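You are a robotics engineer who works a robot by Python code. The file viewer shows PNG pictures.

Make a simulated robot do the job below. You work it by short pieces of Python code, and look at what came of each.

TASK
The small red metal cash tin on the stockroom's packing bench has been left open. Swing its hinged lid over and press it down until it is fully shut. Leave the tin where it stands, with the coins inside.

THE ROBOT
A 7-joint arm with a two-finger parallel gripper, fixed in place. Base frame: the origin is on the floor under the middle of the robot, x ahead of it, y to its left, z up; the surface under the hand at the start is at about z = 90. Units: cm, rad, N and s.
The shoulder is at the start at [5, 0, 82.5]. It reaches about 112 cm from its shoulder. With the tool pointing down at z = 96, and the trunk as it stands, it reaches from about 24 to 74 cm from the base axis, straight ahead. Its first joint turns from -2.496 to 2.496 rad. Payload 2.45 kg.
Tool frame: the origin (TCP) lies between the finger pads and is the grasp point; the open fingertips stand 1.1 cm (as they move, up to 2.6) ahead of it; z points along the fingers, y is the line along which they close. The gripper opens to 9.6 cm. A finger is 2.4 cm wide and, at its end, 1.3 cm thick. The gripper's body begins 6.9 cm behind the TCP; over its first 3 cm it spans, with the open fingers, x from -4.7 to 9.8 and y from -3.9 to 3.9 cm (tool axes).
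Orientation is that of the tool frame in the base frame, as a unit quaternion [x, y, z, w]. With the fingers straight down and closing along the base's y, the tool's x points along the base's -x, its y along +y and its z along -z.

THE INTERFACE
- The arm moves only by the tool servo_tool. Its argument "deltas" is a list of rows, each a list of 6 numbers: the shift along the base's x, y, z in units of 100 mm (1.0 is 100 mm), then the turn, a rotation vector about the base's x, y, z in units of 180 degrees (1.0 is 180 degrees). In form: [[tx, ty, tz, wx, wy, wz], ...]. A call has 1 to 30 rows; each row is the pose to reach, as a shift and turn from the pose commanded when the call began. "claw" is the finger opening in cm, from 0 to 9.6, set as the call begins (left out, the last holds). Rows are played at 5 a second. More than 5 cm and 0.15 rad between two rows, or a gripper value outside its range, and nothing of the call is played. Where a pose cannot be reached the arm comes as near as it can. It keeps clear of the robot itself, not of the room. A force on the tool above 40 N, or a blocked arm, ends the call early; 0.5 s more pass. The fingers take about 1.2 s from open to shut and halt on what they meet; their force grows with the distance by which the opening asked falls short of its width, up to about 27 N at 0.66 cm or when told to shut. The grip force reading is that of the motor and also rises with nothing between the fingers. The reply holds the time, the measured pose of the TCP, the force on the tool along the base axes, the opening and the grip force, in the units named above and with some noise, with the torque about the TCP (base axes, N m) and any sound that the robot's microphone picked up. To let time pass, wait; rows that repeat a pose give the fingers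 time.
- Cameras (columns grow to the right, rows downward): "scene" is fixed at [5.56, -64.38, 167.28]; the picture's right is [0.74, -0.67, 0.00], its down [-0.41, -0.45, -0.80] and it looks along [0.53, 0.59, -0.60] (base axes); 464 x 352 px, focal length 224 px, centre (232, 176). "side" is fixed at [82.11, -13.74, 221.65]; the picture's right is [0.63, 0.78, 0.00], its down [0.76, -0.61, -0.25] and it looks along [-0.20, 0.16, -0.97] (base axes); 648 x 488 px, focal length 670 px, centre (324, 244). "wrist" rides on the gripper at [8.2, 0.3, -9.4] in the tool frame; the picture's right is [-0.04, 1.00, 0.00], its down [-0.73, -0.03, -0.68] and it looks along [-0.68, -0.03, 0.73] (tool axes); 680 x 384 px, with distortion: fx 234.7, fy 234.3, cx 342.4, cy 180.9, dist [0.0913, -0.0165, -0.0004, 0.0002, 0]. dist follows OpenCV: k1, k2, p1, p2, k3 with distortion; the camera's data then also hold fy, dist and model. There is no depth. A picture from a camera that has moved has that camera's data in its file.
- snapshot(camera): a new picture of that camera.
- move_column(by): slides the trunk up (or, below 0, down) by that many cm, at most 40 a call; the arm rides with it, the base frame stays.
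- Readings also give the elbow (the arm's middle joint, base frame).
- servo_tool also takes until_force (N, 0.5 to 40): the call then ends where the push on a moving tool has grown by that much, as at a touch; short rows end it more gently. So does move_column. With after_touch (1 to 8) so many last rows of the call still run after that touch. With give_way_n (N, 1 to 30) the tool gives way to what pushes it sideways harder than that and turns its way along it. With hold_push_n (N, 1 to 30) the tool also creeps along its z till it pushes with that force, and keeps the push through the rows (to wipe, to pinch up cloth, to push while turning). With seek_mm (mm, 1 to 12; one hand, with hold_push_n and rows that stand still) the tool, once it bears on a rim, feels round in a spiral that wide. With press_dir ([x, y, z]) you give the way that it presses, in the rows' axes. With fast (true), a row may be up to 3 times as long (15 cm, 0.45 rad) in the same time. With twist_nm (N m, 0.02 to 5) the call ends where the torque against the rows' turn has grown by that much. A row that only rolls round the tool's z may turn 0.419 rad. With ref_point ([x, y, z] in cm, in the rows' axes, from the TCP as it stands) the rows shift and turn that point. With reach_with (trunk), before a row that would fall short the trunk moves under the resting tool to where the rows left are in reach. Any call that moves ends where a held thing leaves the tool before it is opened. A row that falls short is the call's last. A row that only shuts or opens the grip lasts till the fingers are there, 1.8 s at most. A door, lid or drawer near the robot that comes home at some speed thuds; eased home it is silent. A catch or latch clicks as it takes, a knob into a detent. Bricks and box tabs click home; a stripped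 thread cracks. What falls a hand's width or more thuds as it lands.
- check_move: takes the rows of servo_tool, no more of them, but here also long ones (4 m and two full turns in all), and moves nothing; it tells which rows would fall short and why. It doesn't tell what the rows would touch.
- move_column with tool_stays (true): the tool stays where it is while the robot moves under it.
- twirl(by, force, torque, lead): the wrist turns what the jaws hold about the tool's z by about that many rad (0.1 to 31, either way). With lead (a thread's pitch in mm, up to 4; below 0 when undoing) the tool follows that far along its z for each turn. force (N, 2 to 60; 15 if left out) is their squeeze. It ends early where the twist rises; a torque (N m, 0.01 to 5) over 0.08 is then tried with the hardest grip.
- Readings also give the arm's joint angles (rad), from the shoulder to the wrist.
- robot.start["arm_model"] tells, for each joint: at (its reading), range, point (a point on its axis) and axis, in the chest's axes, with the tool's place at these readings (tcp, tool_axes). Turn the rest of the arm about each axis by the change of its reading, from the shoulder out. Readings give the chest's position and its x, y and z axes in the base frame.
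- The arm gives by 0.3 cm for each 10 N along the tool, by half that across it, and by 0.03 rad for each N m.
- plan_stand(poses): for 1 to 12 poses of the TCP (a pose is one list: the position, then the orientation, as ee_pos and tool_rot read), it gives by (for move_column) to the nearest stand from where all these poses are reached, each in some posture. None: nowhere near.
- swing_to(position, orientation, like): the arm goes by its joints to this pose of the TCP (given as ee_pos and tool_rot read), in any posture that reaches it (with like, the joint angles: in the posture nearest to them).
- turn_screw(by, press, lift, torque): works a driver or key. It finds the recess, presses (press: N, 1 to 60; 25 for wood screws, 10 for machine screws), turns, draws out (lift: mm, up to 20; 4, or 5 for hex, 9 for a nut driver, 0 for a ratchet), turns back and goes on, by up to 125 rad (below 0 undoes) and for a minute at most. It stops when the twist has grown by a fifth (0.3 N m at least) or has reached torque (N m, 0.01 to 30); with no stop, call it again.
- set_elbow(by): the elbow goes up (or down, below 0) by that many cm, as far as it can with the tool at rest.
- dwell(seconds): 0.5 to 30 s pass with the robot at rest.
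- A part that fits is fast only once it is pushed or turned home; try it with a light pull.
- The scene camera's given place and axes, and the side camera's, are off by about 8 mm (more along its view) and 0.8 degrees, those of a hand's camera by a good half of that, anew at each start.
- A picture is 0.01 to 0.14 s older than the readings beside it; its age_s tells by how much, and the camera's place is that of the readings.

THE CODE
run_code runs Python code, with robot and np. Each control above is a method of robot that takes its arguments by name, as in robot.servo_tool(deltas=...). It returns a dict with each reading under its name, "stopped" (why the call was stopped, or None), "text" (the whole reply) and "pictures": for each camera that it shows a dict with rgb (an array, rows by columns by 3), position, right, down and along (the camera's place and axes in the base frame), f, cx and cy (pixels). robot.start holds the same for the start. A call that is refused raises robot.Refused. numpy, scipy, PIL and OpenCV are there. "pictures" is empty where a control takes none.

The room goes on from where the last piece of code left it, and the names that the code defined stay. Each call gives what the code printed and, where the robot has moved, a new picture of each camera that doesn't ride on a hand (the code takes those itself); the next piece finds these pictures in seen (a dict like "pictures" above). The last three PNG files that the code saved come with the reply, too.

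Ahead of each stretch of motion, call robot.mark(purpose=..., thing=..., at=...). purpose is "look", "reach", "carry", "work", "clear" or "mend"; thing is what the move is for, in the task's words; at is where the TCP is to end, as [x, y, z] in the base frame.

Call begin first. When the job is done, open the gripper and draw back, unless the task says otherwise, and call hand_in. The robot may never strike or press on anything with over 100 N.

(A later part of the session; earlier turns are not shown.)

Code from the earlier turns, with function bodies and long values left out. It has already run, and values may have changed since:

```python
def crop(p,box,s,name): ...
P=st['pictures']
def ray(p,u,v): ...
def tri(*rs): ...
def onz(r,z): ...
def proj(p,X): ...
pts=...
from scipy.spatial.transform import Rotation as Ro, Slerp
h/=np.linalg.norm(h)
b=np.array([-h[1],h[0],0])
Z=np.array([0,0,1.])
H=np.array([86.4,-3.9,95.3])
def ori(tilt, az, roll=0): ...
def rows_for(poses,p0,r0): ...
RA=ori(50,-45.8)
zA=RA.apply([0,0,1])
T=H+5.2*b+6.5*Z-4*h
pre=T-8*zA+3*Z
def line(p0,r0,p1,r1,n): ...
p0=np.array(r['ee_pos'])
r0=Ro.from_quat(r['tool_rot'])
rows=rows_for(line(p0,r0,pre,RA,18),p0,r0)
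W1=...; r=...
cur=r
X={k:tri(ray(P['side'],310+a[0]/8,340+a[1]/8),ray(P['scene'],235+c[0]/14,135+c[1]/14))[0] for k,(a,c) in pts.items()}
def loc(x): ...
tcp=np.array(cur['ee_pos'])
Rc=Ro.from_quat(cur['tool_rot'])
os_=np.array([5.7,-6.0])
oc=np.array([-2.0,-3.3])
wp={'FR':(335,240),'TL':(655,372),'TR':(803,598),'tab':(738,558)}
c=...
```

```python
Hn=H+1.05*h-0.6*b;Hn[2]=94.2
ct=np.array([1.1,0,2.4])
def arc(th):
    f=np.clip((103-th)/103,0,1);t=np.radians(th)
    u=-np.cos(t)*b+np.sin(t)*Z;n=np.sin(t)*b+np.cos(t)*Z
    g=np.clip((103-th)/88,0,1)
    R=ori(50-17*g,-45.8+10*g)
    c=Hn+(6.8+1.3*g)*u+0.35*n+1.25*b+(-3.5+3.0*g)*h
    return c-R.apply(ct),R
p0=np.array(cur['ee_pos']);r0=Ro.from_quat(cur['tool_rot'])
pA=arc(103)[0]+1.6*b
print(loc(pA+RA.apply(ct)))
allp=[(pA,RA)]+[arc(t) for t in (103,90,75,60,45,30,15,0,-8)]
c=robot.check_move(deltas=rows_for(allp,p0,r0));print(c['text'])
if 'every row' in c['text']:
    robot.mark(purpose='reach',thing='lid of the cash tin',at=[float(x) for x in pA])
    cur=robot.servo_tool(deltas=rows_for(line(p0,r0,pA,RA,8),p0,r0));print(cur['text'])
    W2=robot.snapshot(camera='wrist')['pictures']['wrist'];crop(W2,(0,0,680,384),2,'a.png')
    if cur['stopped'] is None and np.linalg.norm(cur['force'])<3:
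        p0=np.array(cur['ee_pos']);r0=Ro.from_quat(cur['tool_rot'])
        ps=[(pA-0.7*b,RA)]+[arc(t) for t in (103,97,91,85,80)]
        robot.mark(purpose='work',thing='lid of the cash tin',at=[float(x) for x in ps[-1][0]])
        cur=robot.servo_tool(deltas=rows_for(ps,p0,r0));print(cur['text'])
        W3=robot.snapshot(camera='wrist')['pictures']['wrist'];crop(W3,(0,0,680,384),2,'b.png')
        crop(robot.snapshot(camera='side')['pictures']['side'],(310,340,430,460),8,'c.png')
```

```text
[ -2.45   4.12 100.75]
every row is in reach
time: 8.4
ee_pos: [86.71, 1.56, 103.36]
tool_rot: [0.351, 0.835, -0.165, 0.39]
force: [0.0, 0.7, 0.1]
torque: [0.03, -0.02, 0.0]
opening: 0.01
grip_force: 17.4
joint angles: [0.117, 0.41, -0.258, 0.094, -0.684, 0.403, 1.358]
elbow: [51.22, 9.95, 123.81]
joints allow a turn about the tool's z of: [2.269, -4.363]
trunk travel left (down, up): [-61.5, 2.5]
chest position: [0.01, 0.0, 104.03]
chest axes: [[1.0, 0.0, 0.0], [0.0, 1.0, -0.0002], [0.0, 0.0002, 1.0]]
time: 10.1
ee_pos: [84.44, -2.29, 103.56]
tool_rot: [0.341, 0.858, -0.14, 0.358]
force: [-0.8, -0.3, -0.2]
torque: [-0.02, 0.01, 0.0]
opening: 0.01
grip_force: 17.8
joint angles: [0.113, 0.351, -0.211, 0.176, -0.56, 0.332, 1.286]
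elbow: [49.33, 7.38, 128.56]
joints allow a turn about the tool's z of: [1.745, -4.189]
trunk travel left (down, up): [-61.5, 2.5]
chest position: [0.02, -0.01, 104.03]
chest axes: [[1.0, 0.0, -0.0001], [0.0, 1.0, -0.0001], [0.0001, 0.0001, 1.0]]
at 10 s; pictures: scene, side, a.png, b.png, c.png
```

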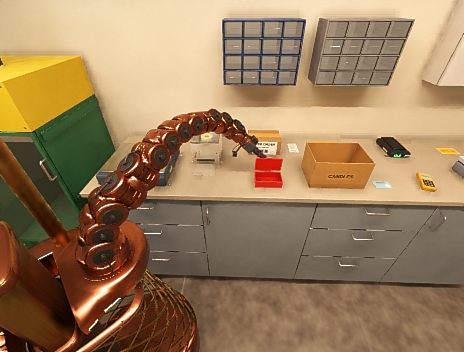

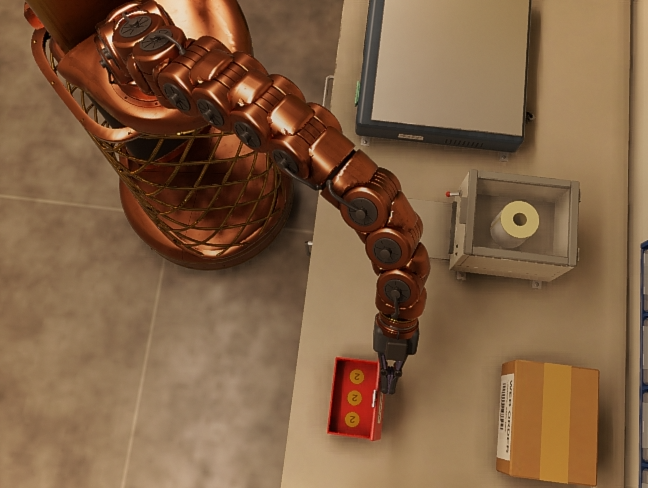

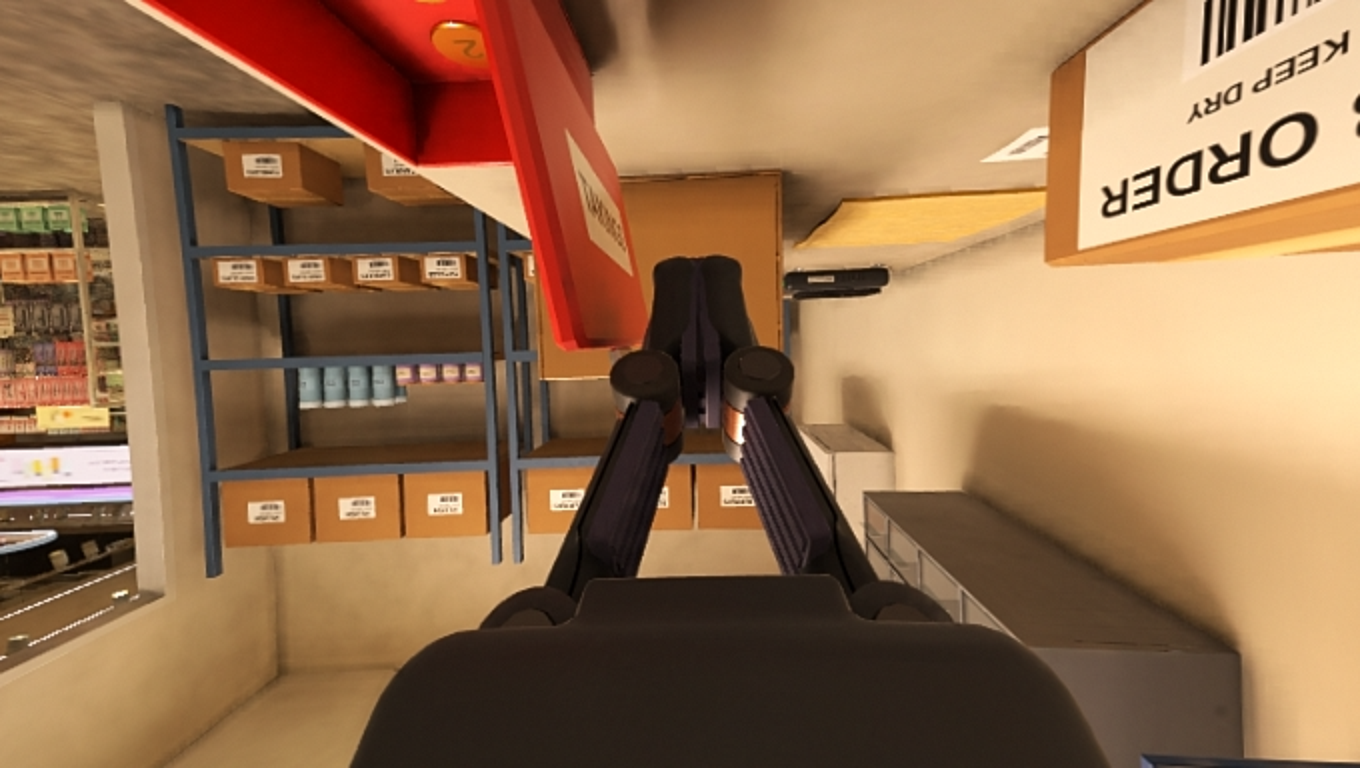

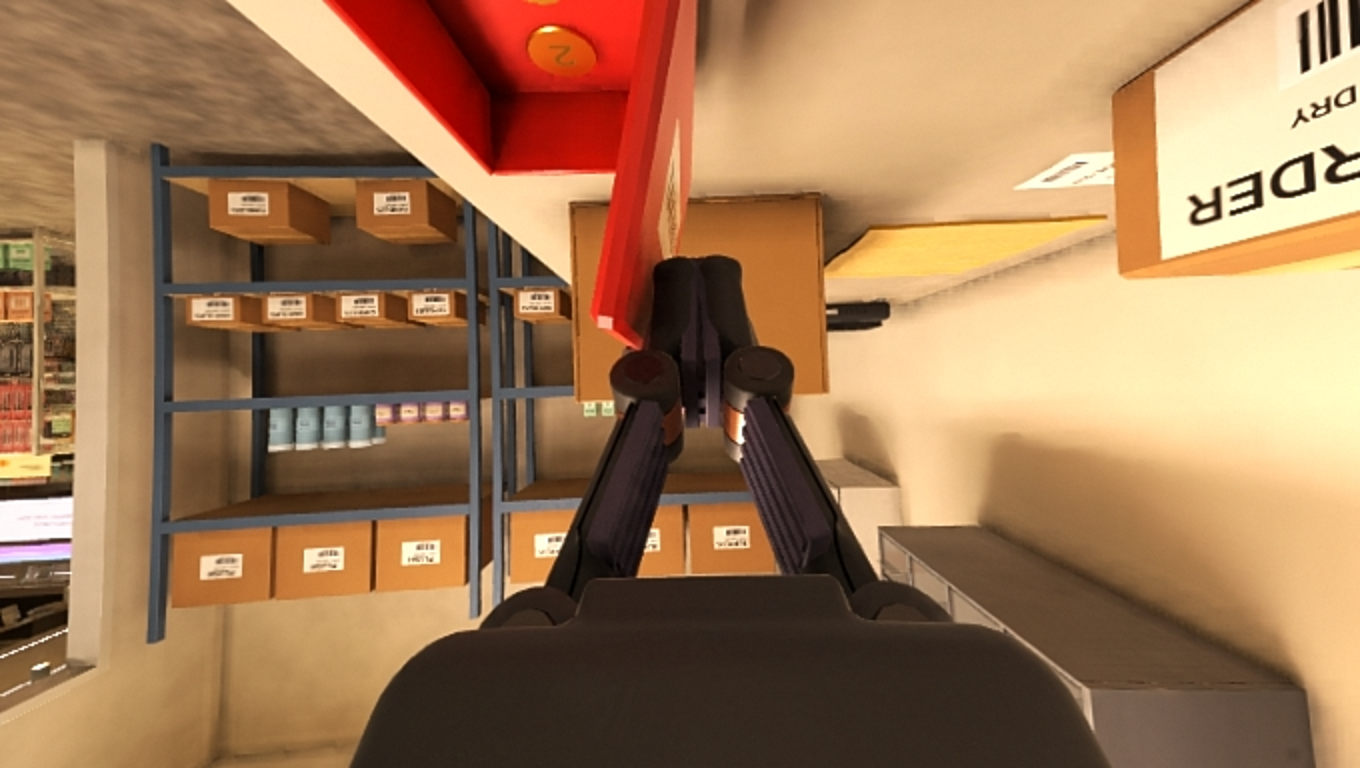

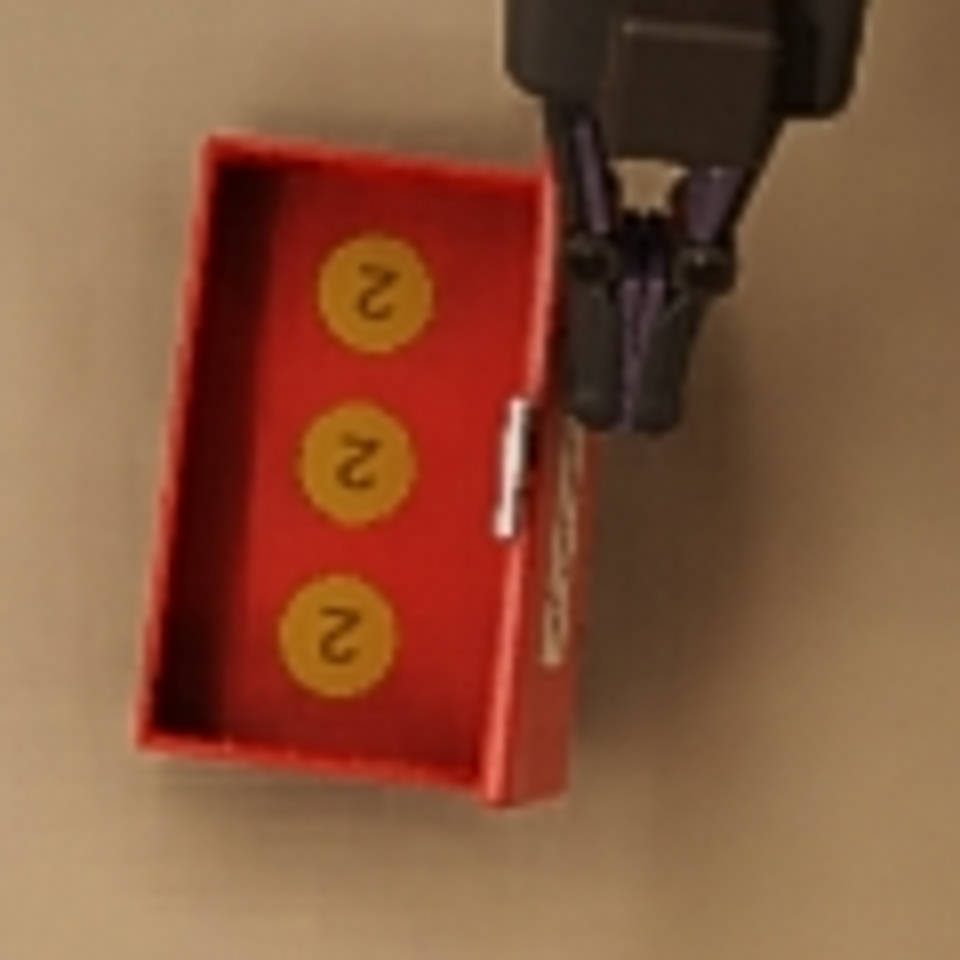

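```python
p0,r0=arc(80)
ps=[arc(t) for t in (75,68,60,52,44,36,29,23,18,14)]
robot.mark(purpose='work',thing='lid of the cash tin',at=[float(x) for x in ps[-1][0]])
cur=robot.servo_tool(deltas=rows_for(ps,p0,r0));print(cur['text'])
print(ps[-1][0],loc(np.array(cur['ee_pos'])+Ro.from_quat(cur['tool_rot']).apply(ct)))
def looks():
    W=robot.snapshot(camera='wrist')['pictures']['wrist'];crop(W,(0,0,680,384),2,'a.png')
    crop(robot.snapshot(camera='side')['pictures']['side'],(310,340,430,460),8,'b.png')
    crop(robot.snapshot(camera='scene')['pictures']['scene'],(225,125,305,205),12,'c.png')
    return W
W4=looks()
```

```text
time: 12.5
ee_pos: [81.53, -9.11, 98.89]
tool_rot: [0.295, 0.913, -0.084, 0.269]
force: [-0.2, -0.2, -0.3]
torque: [0.02, -0.02, -0.02]
opening: 0.01
grip_force: 17.1
joint angles: [0.07, 0.332, -0.051, 0.229, -0.389, 0.265, 0.867]
elbow: [49.38, -0.08, 130.12]
joints allow a turn about the tool's z of: [2.094, -3.84]
trunk travel left (down, up): [-61.5, 2.5]
chest position: [0.02, -0.02, 104.03]
chest axes: [[1.0, 0.0, -0.0001], [0.0, 1.0, 0.0], [0.0001, 0.0, 1.0]]
heard: click
[81.36 -9.04 99.11] [ 0.71 -7.04 96.28]
at 12 s; pictures: scene, side, a.png, b.png, c.png
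```

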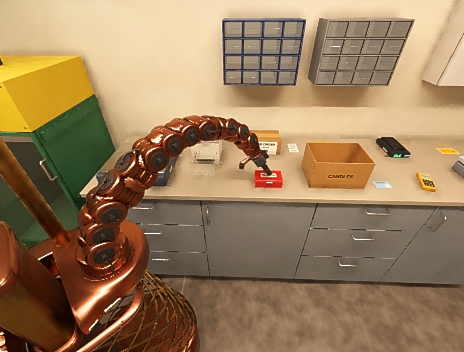

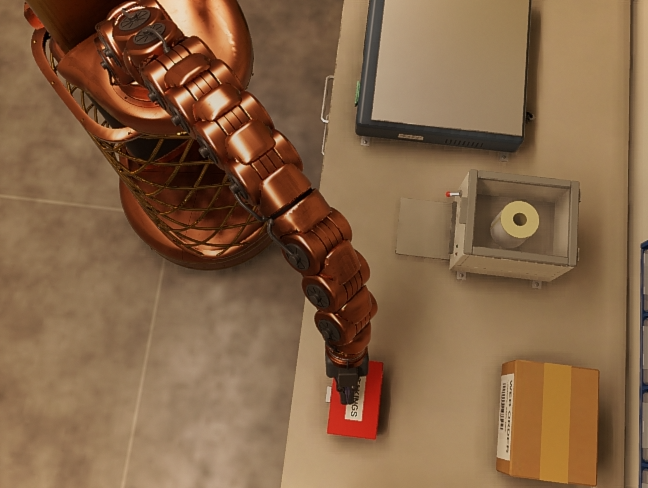

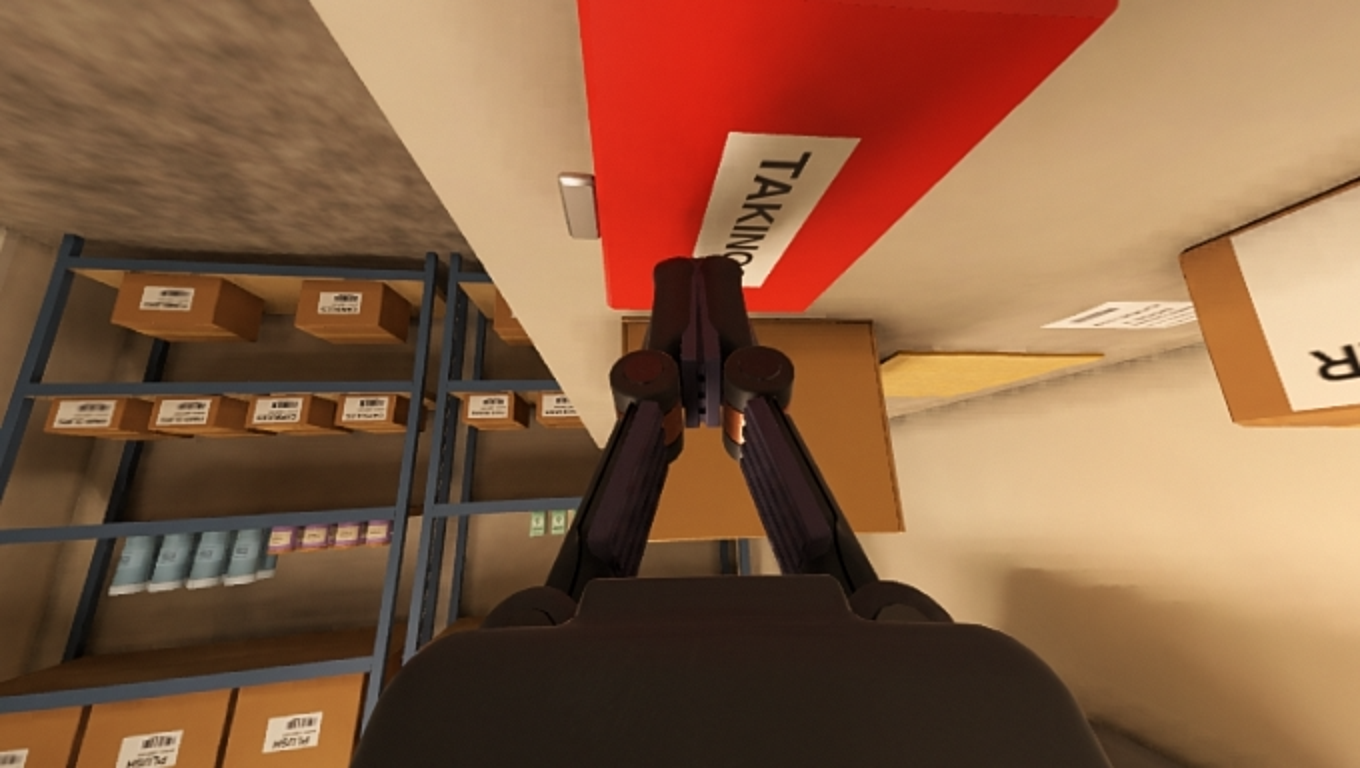

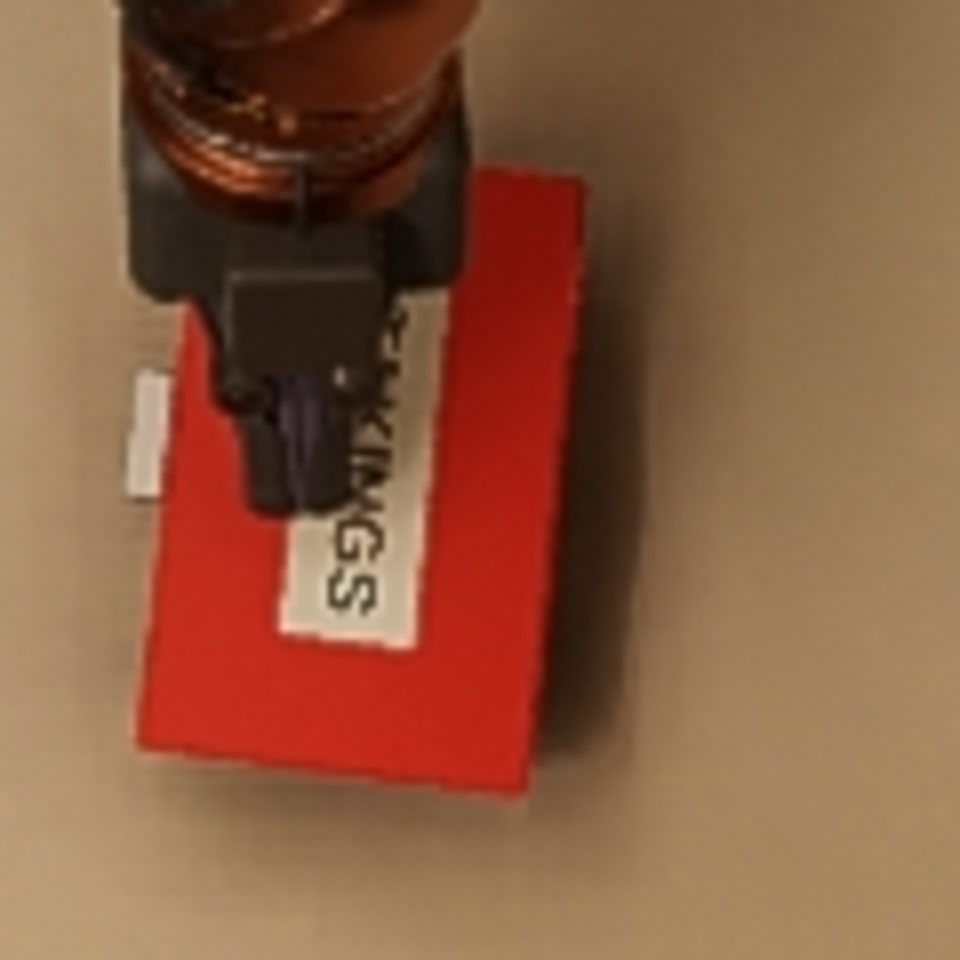

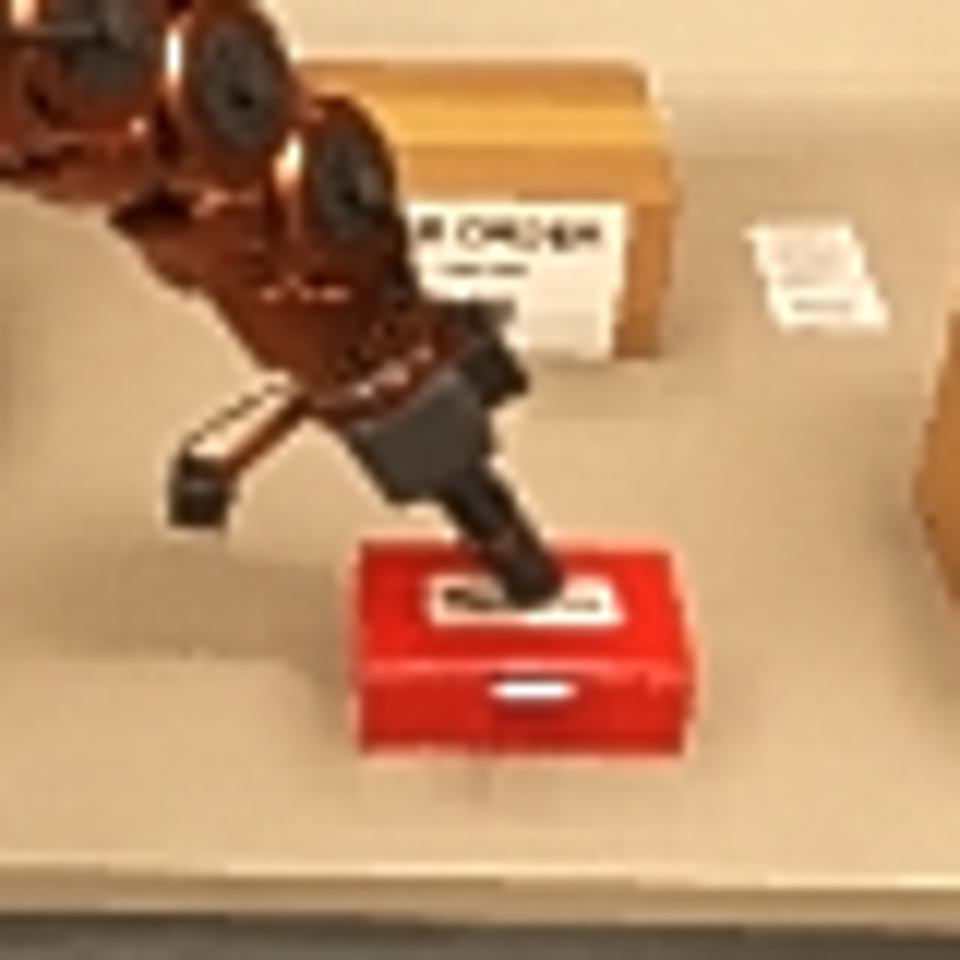

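```python
p0,r0=arc(14)
ps=[(p0-d*Z-0.5*min(1,d/1.2)*b,r0) for d in (0.5,1.0,1.4,1.65,1.85,2.05,2.25,2.45,2.65,2.85,3.05,3.25)]
robot.mark(purpose='work',thing='lid of the cash tin',at=[float(x) for x in p0-2.2*Z-0.5*b])
cur=robot.servo_tool(deltas=rows_for(ps,p0,r0),until_force=9);print(cur['text'])
print(loc(np.array(cur['ee_pos'])+Ro.from_quat(cur['tool_rot']).apply(ct)))
W5=looks()
```

```text
time: 14.1
ee_pos: [81.41, -9.63, 97.79]
tool_rot: [0.295, 0.913, -0.083, 0.269]
force: [-0.3, -0.3, 0.9]
torque: [0.05, 0.0, -0.01]
opening: 0.01
grip_force: 21.0
joint angles: [0.079, 0.332, -0.054, 0.237, -0.398, 0.255, 0.881]
elbow: [49.55, -0.37, 129.27]
joints allow a turn about the tool's z of: [2.094, -3.84]
trunk travel left (down, up): [-61.5, 2.5]
chest position: [0.01, -0.01, 104.02]
chest axes: [[1.0, -0.0001, 0.0], [0.0001, 1.0, -0.0001], [0.0, 0.0001, 1.0]]
stopped in row 6: the force on the tool changed by as much as was asked; the commanded pose now lies on the row's line, as far along as the tool got
[ 0.99 -7.49 95.18]
at 14 s; pictures: scene, side, a.png, b.png, c.png
```

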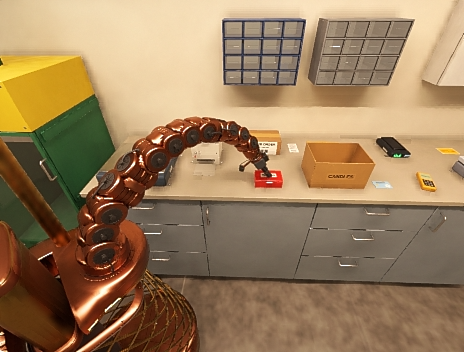

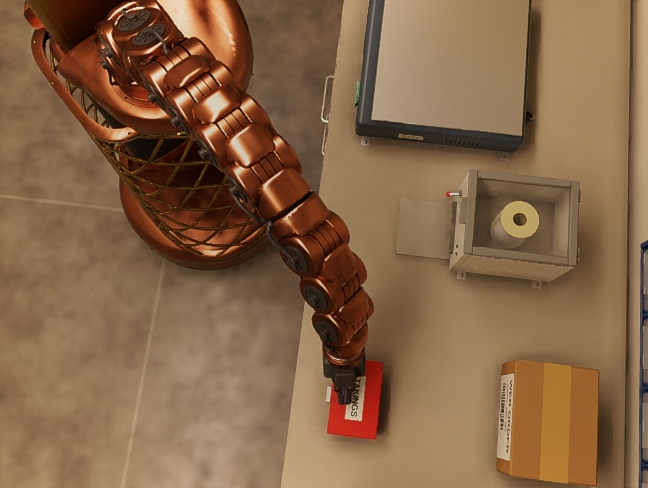

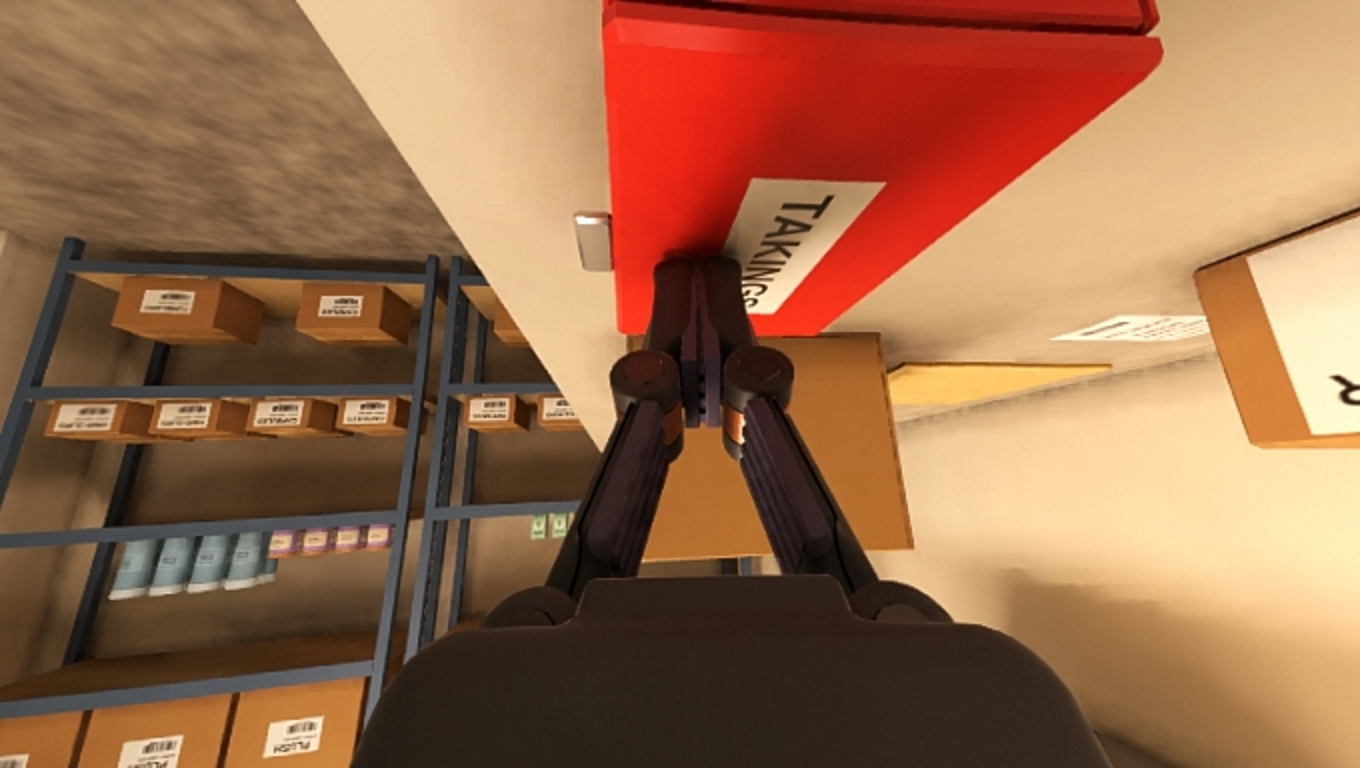

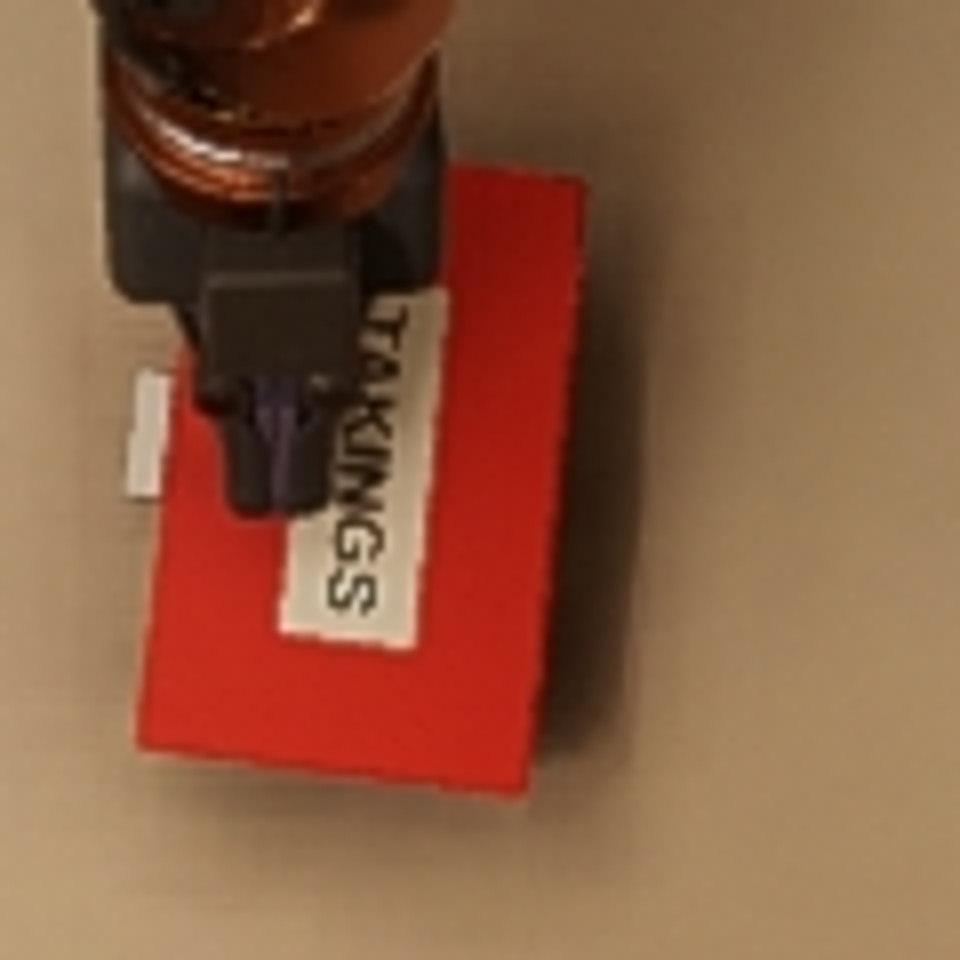

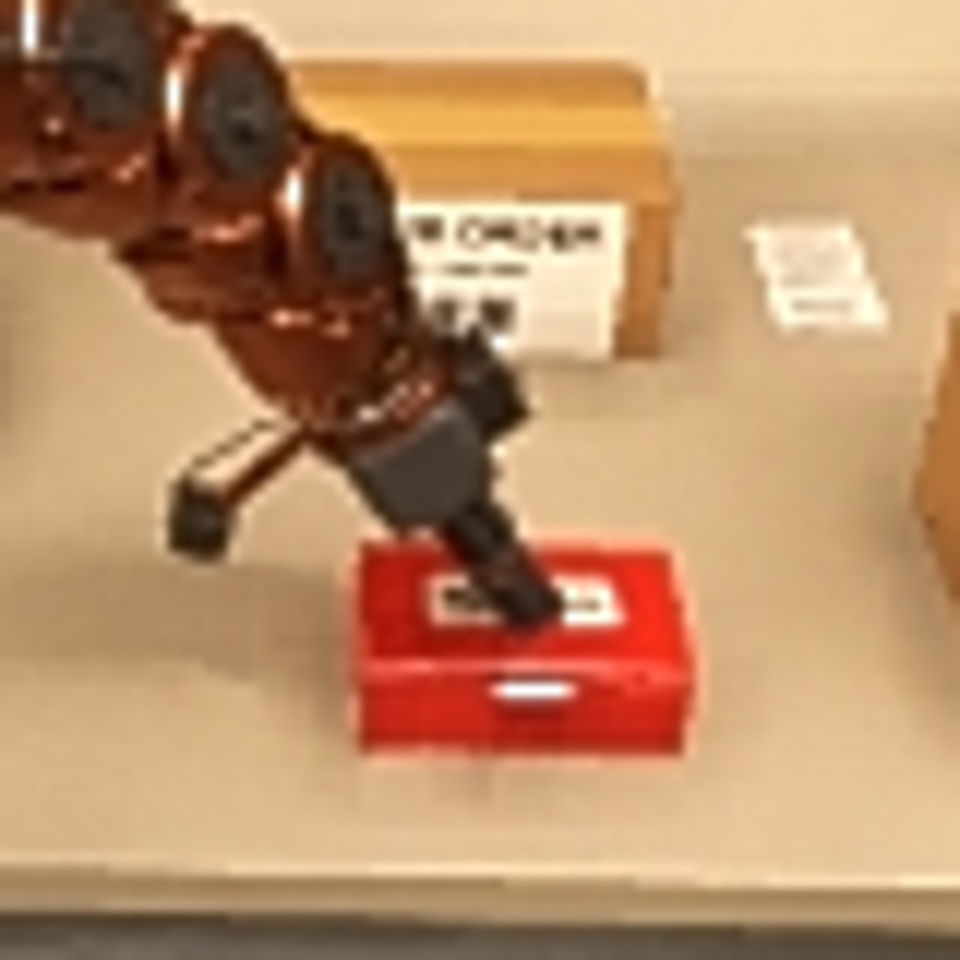

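```python
crop(W5,(290,0,590,60),5,'a.png')
# left face of the tin: plane h = const
def onplane(r,hh):
    o,d=r;return o+d*(hh-(o-H)@h)/(d@h)
for n,uv in [('lid top front',(618,43)),('lid top back',(1150,70)),('lid low front',(606,16)),('lid low back',(1158,38))]:
    print(n,loc(onplane(ray(W5,uv[0]/2,uv[1]/2),-5.95)))
for n,uv in [('far front',(620,333)),('far back',(817,335))]:
    print(n,loc(onplane(ray(W5,uv[0]/2,uv[1]/2),8.05)))
```

```text
lid top front [-5.95 -9.44 95.33]
lid top back [-5.95 -1.3  95.11]
lid low front [-5.95 -9.6  94.92]
lid low back [-5.95 -1.   94.5 ]
far front [ 8.05 -9.36 94.89]
far back [ 8.05 -0.5  94.85]
at 14 s; pictures: a.png
```

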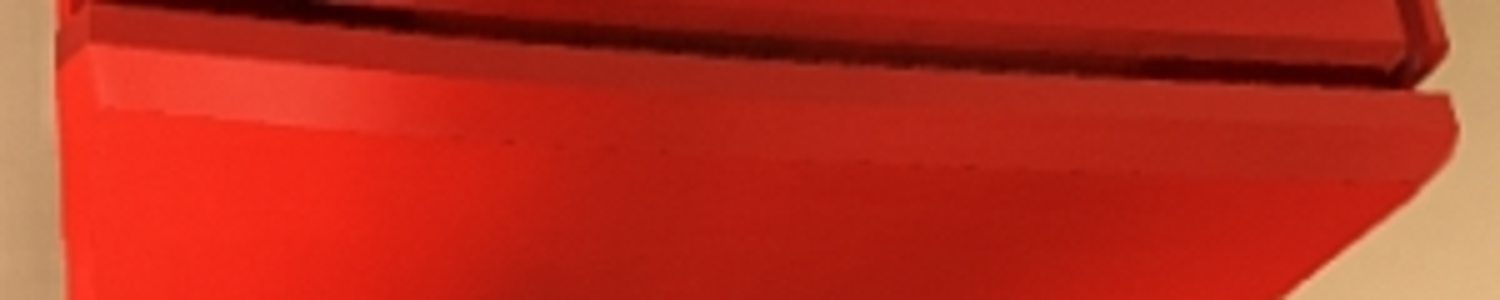

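```python
p0=np.array(cur['ee_pos']);r0=Ro.from_quat(cur['tool_rot'])
ps=[(p0+np.array(d),r0) for d in ([0,0,1.0],[-0.5,0.3,3],[-1.8,1.2,5.7],[-3.8,2.6,8.5],[-6.2,4.2,11],[-8.3,5.6,13],[-9.6,6.6,14.4],[-10,7,15])]
robot.mark(purpose='clear',thing='cash tin',at=[float(x) for x in ps[-1][0]])
cur=robot.servo_tool(deltas=rows_for(ps,p0,r0),claw=9.6);print(cur['text'])
W6=looks()
```

```text
time: 16.1
ee_pos: [71.25, -2.65, 112.65]
tool_rot: [0.295, 0.912, -0.087, 0.27]
force: [0.0, -0.3, -0.2]
torque: [0.02, 0.02, -0.03]
opening: 9.6
grip_force: 0.0
joint angles: [-0.017, 0.187, -0.087, 0.316, -0.307, 0.302, 0.909]
elbow: [38.12, 5.03, 142.55]
joints allow a turn about the tool's z of: [2.269, -4.014]
trunk travel left (down, up): [-61.5, 2.5]
chest position: [0.01, -0.01, 104.03]
chest axes: [[1.0, 0.0, 0.0], [0.0, 1.0, -0.0001], [0.0, 0.0001, 1.0]]
at 16 s; pictures: scene, side, a.png, b.png, c.png
```

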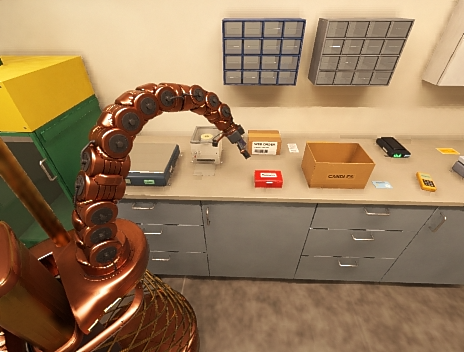

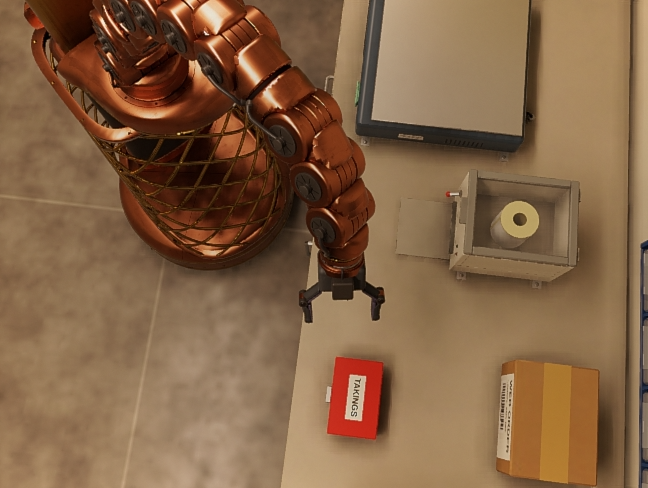

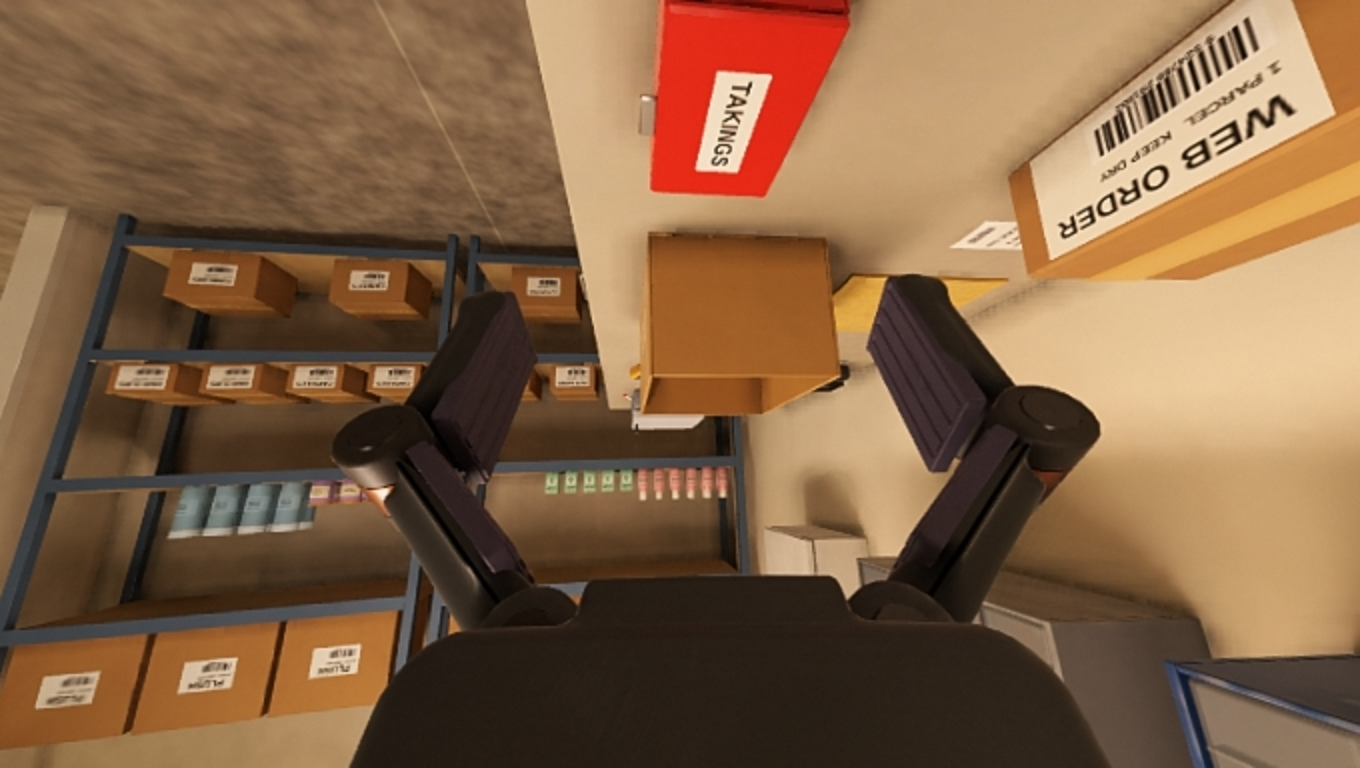

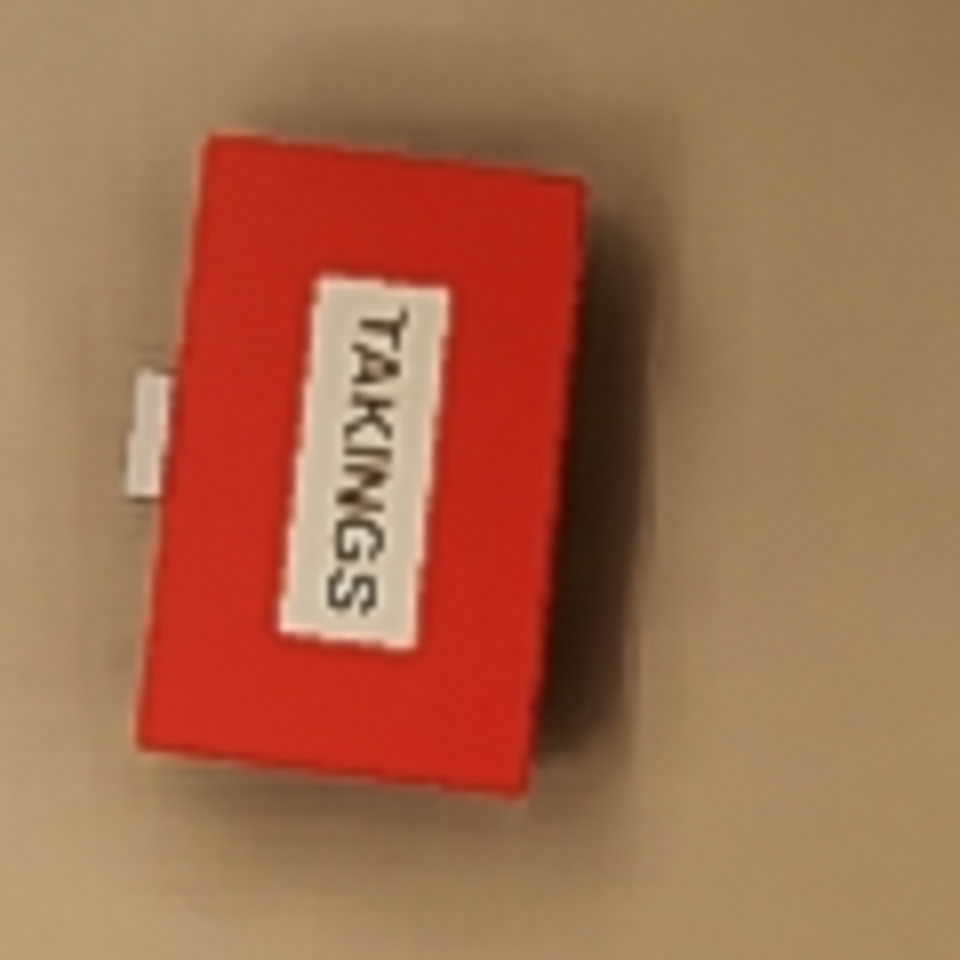

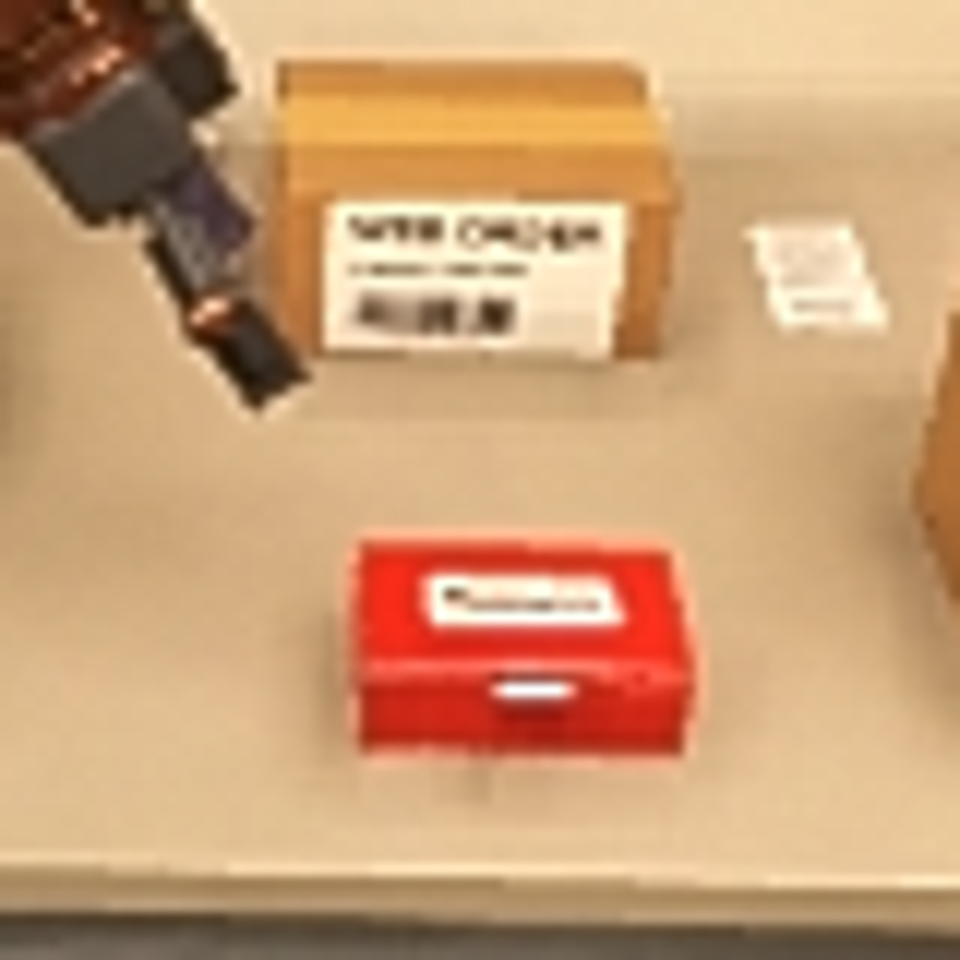

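Request:
hand_in()

```text
Handed in.
```

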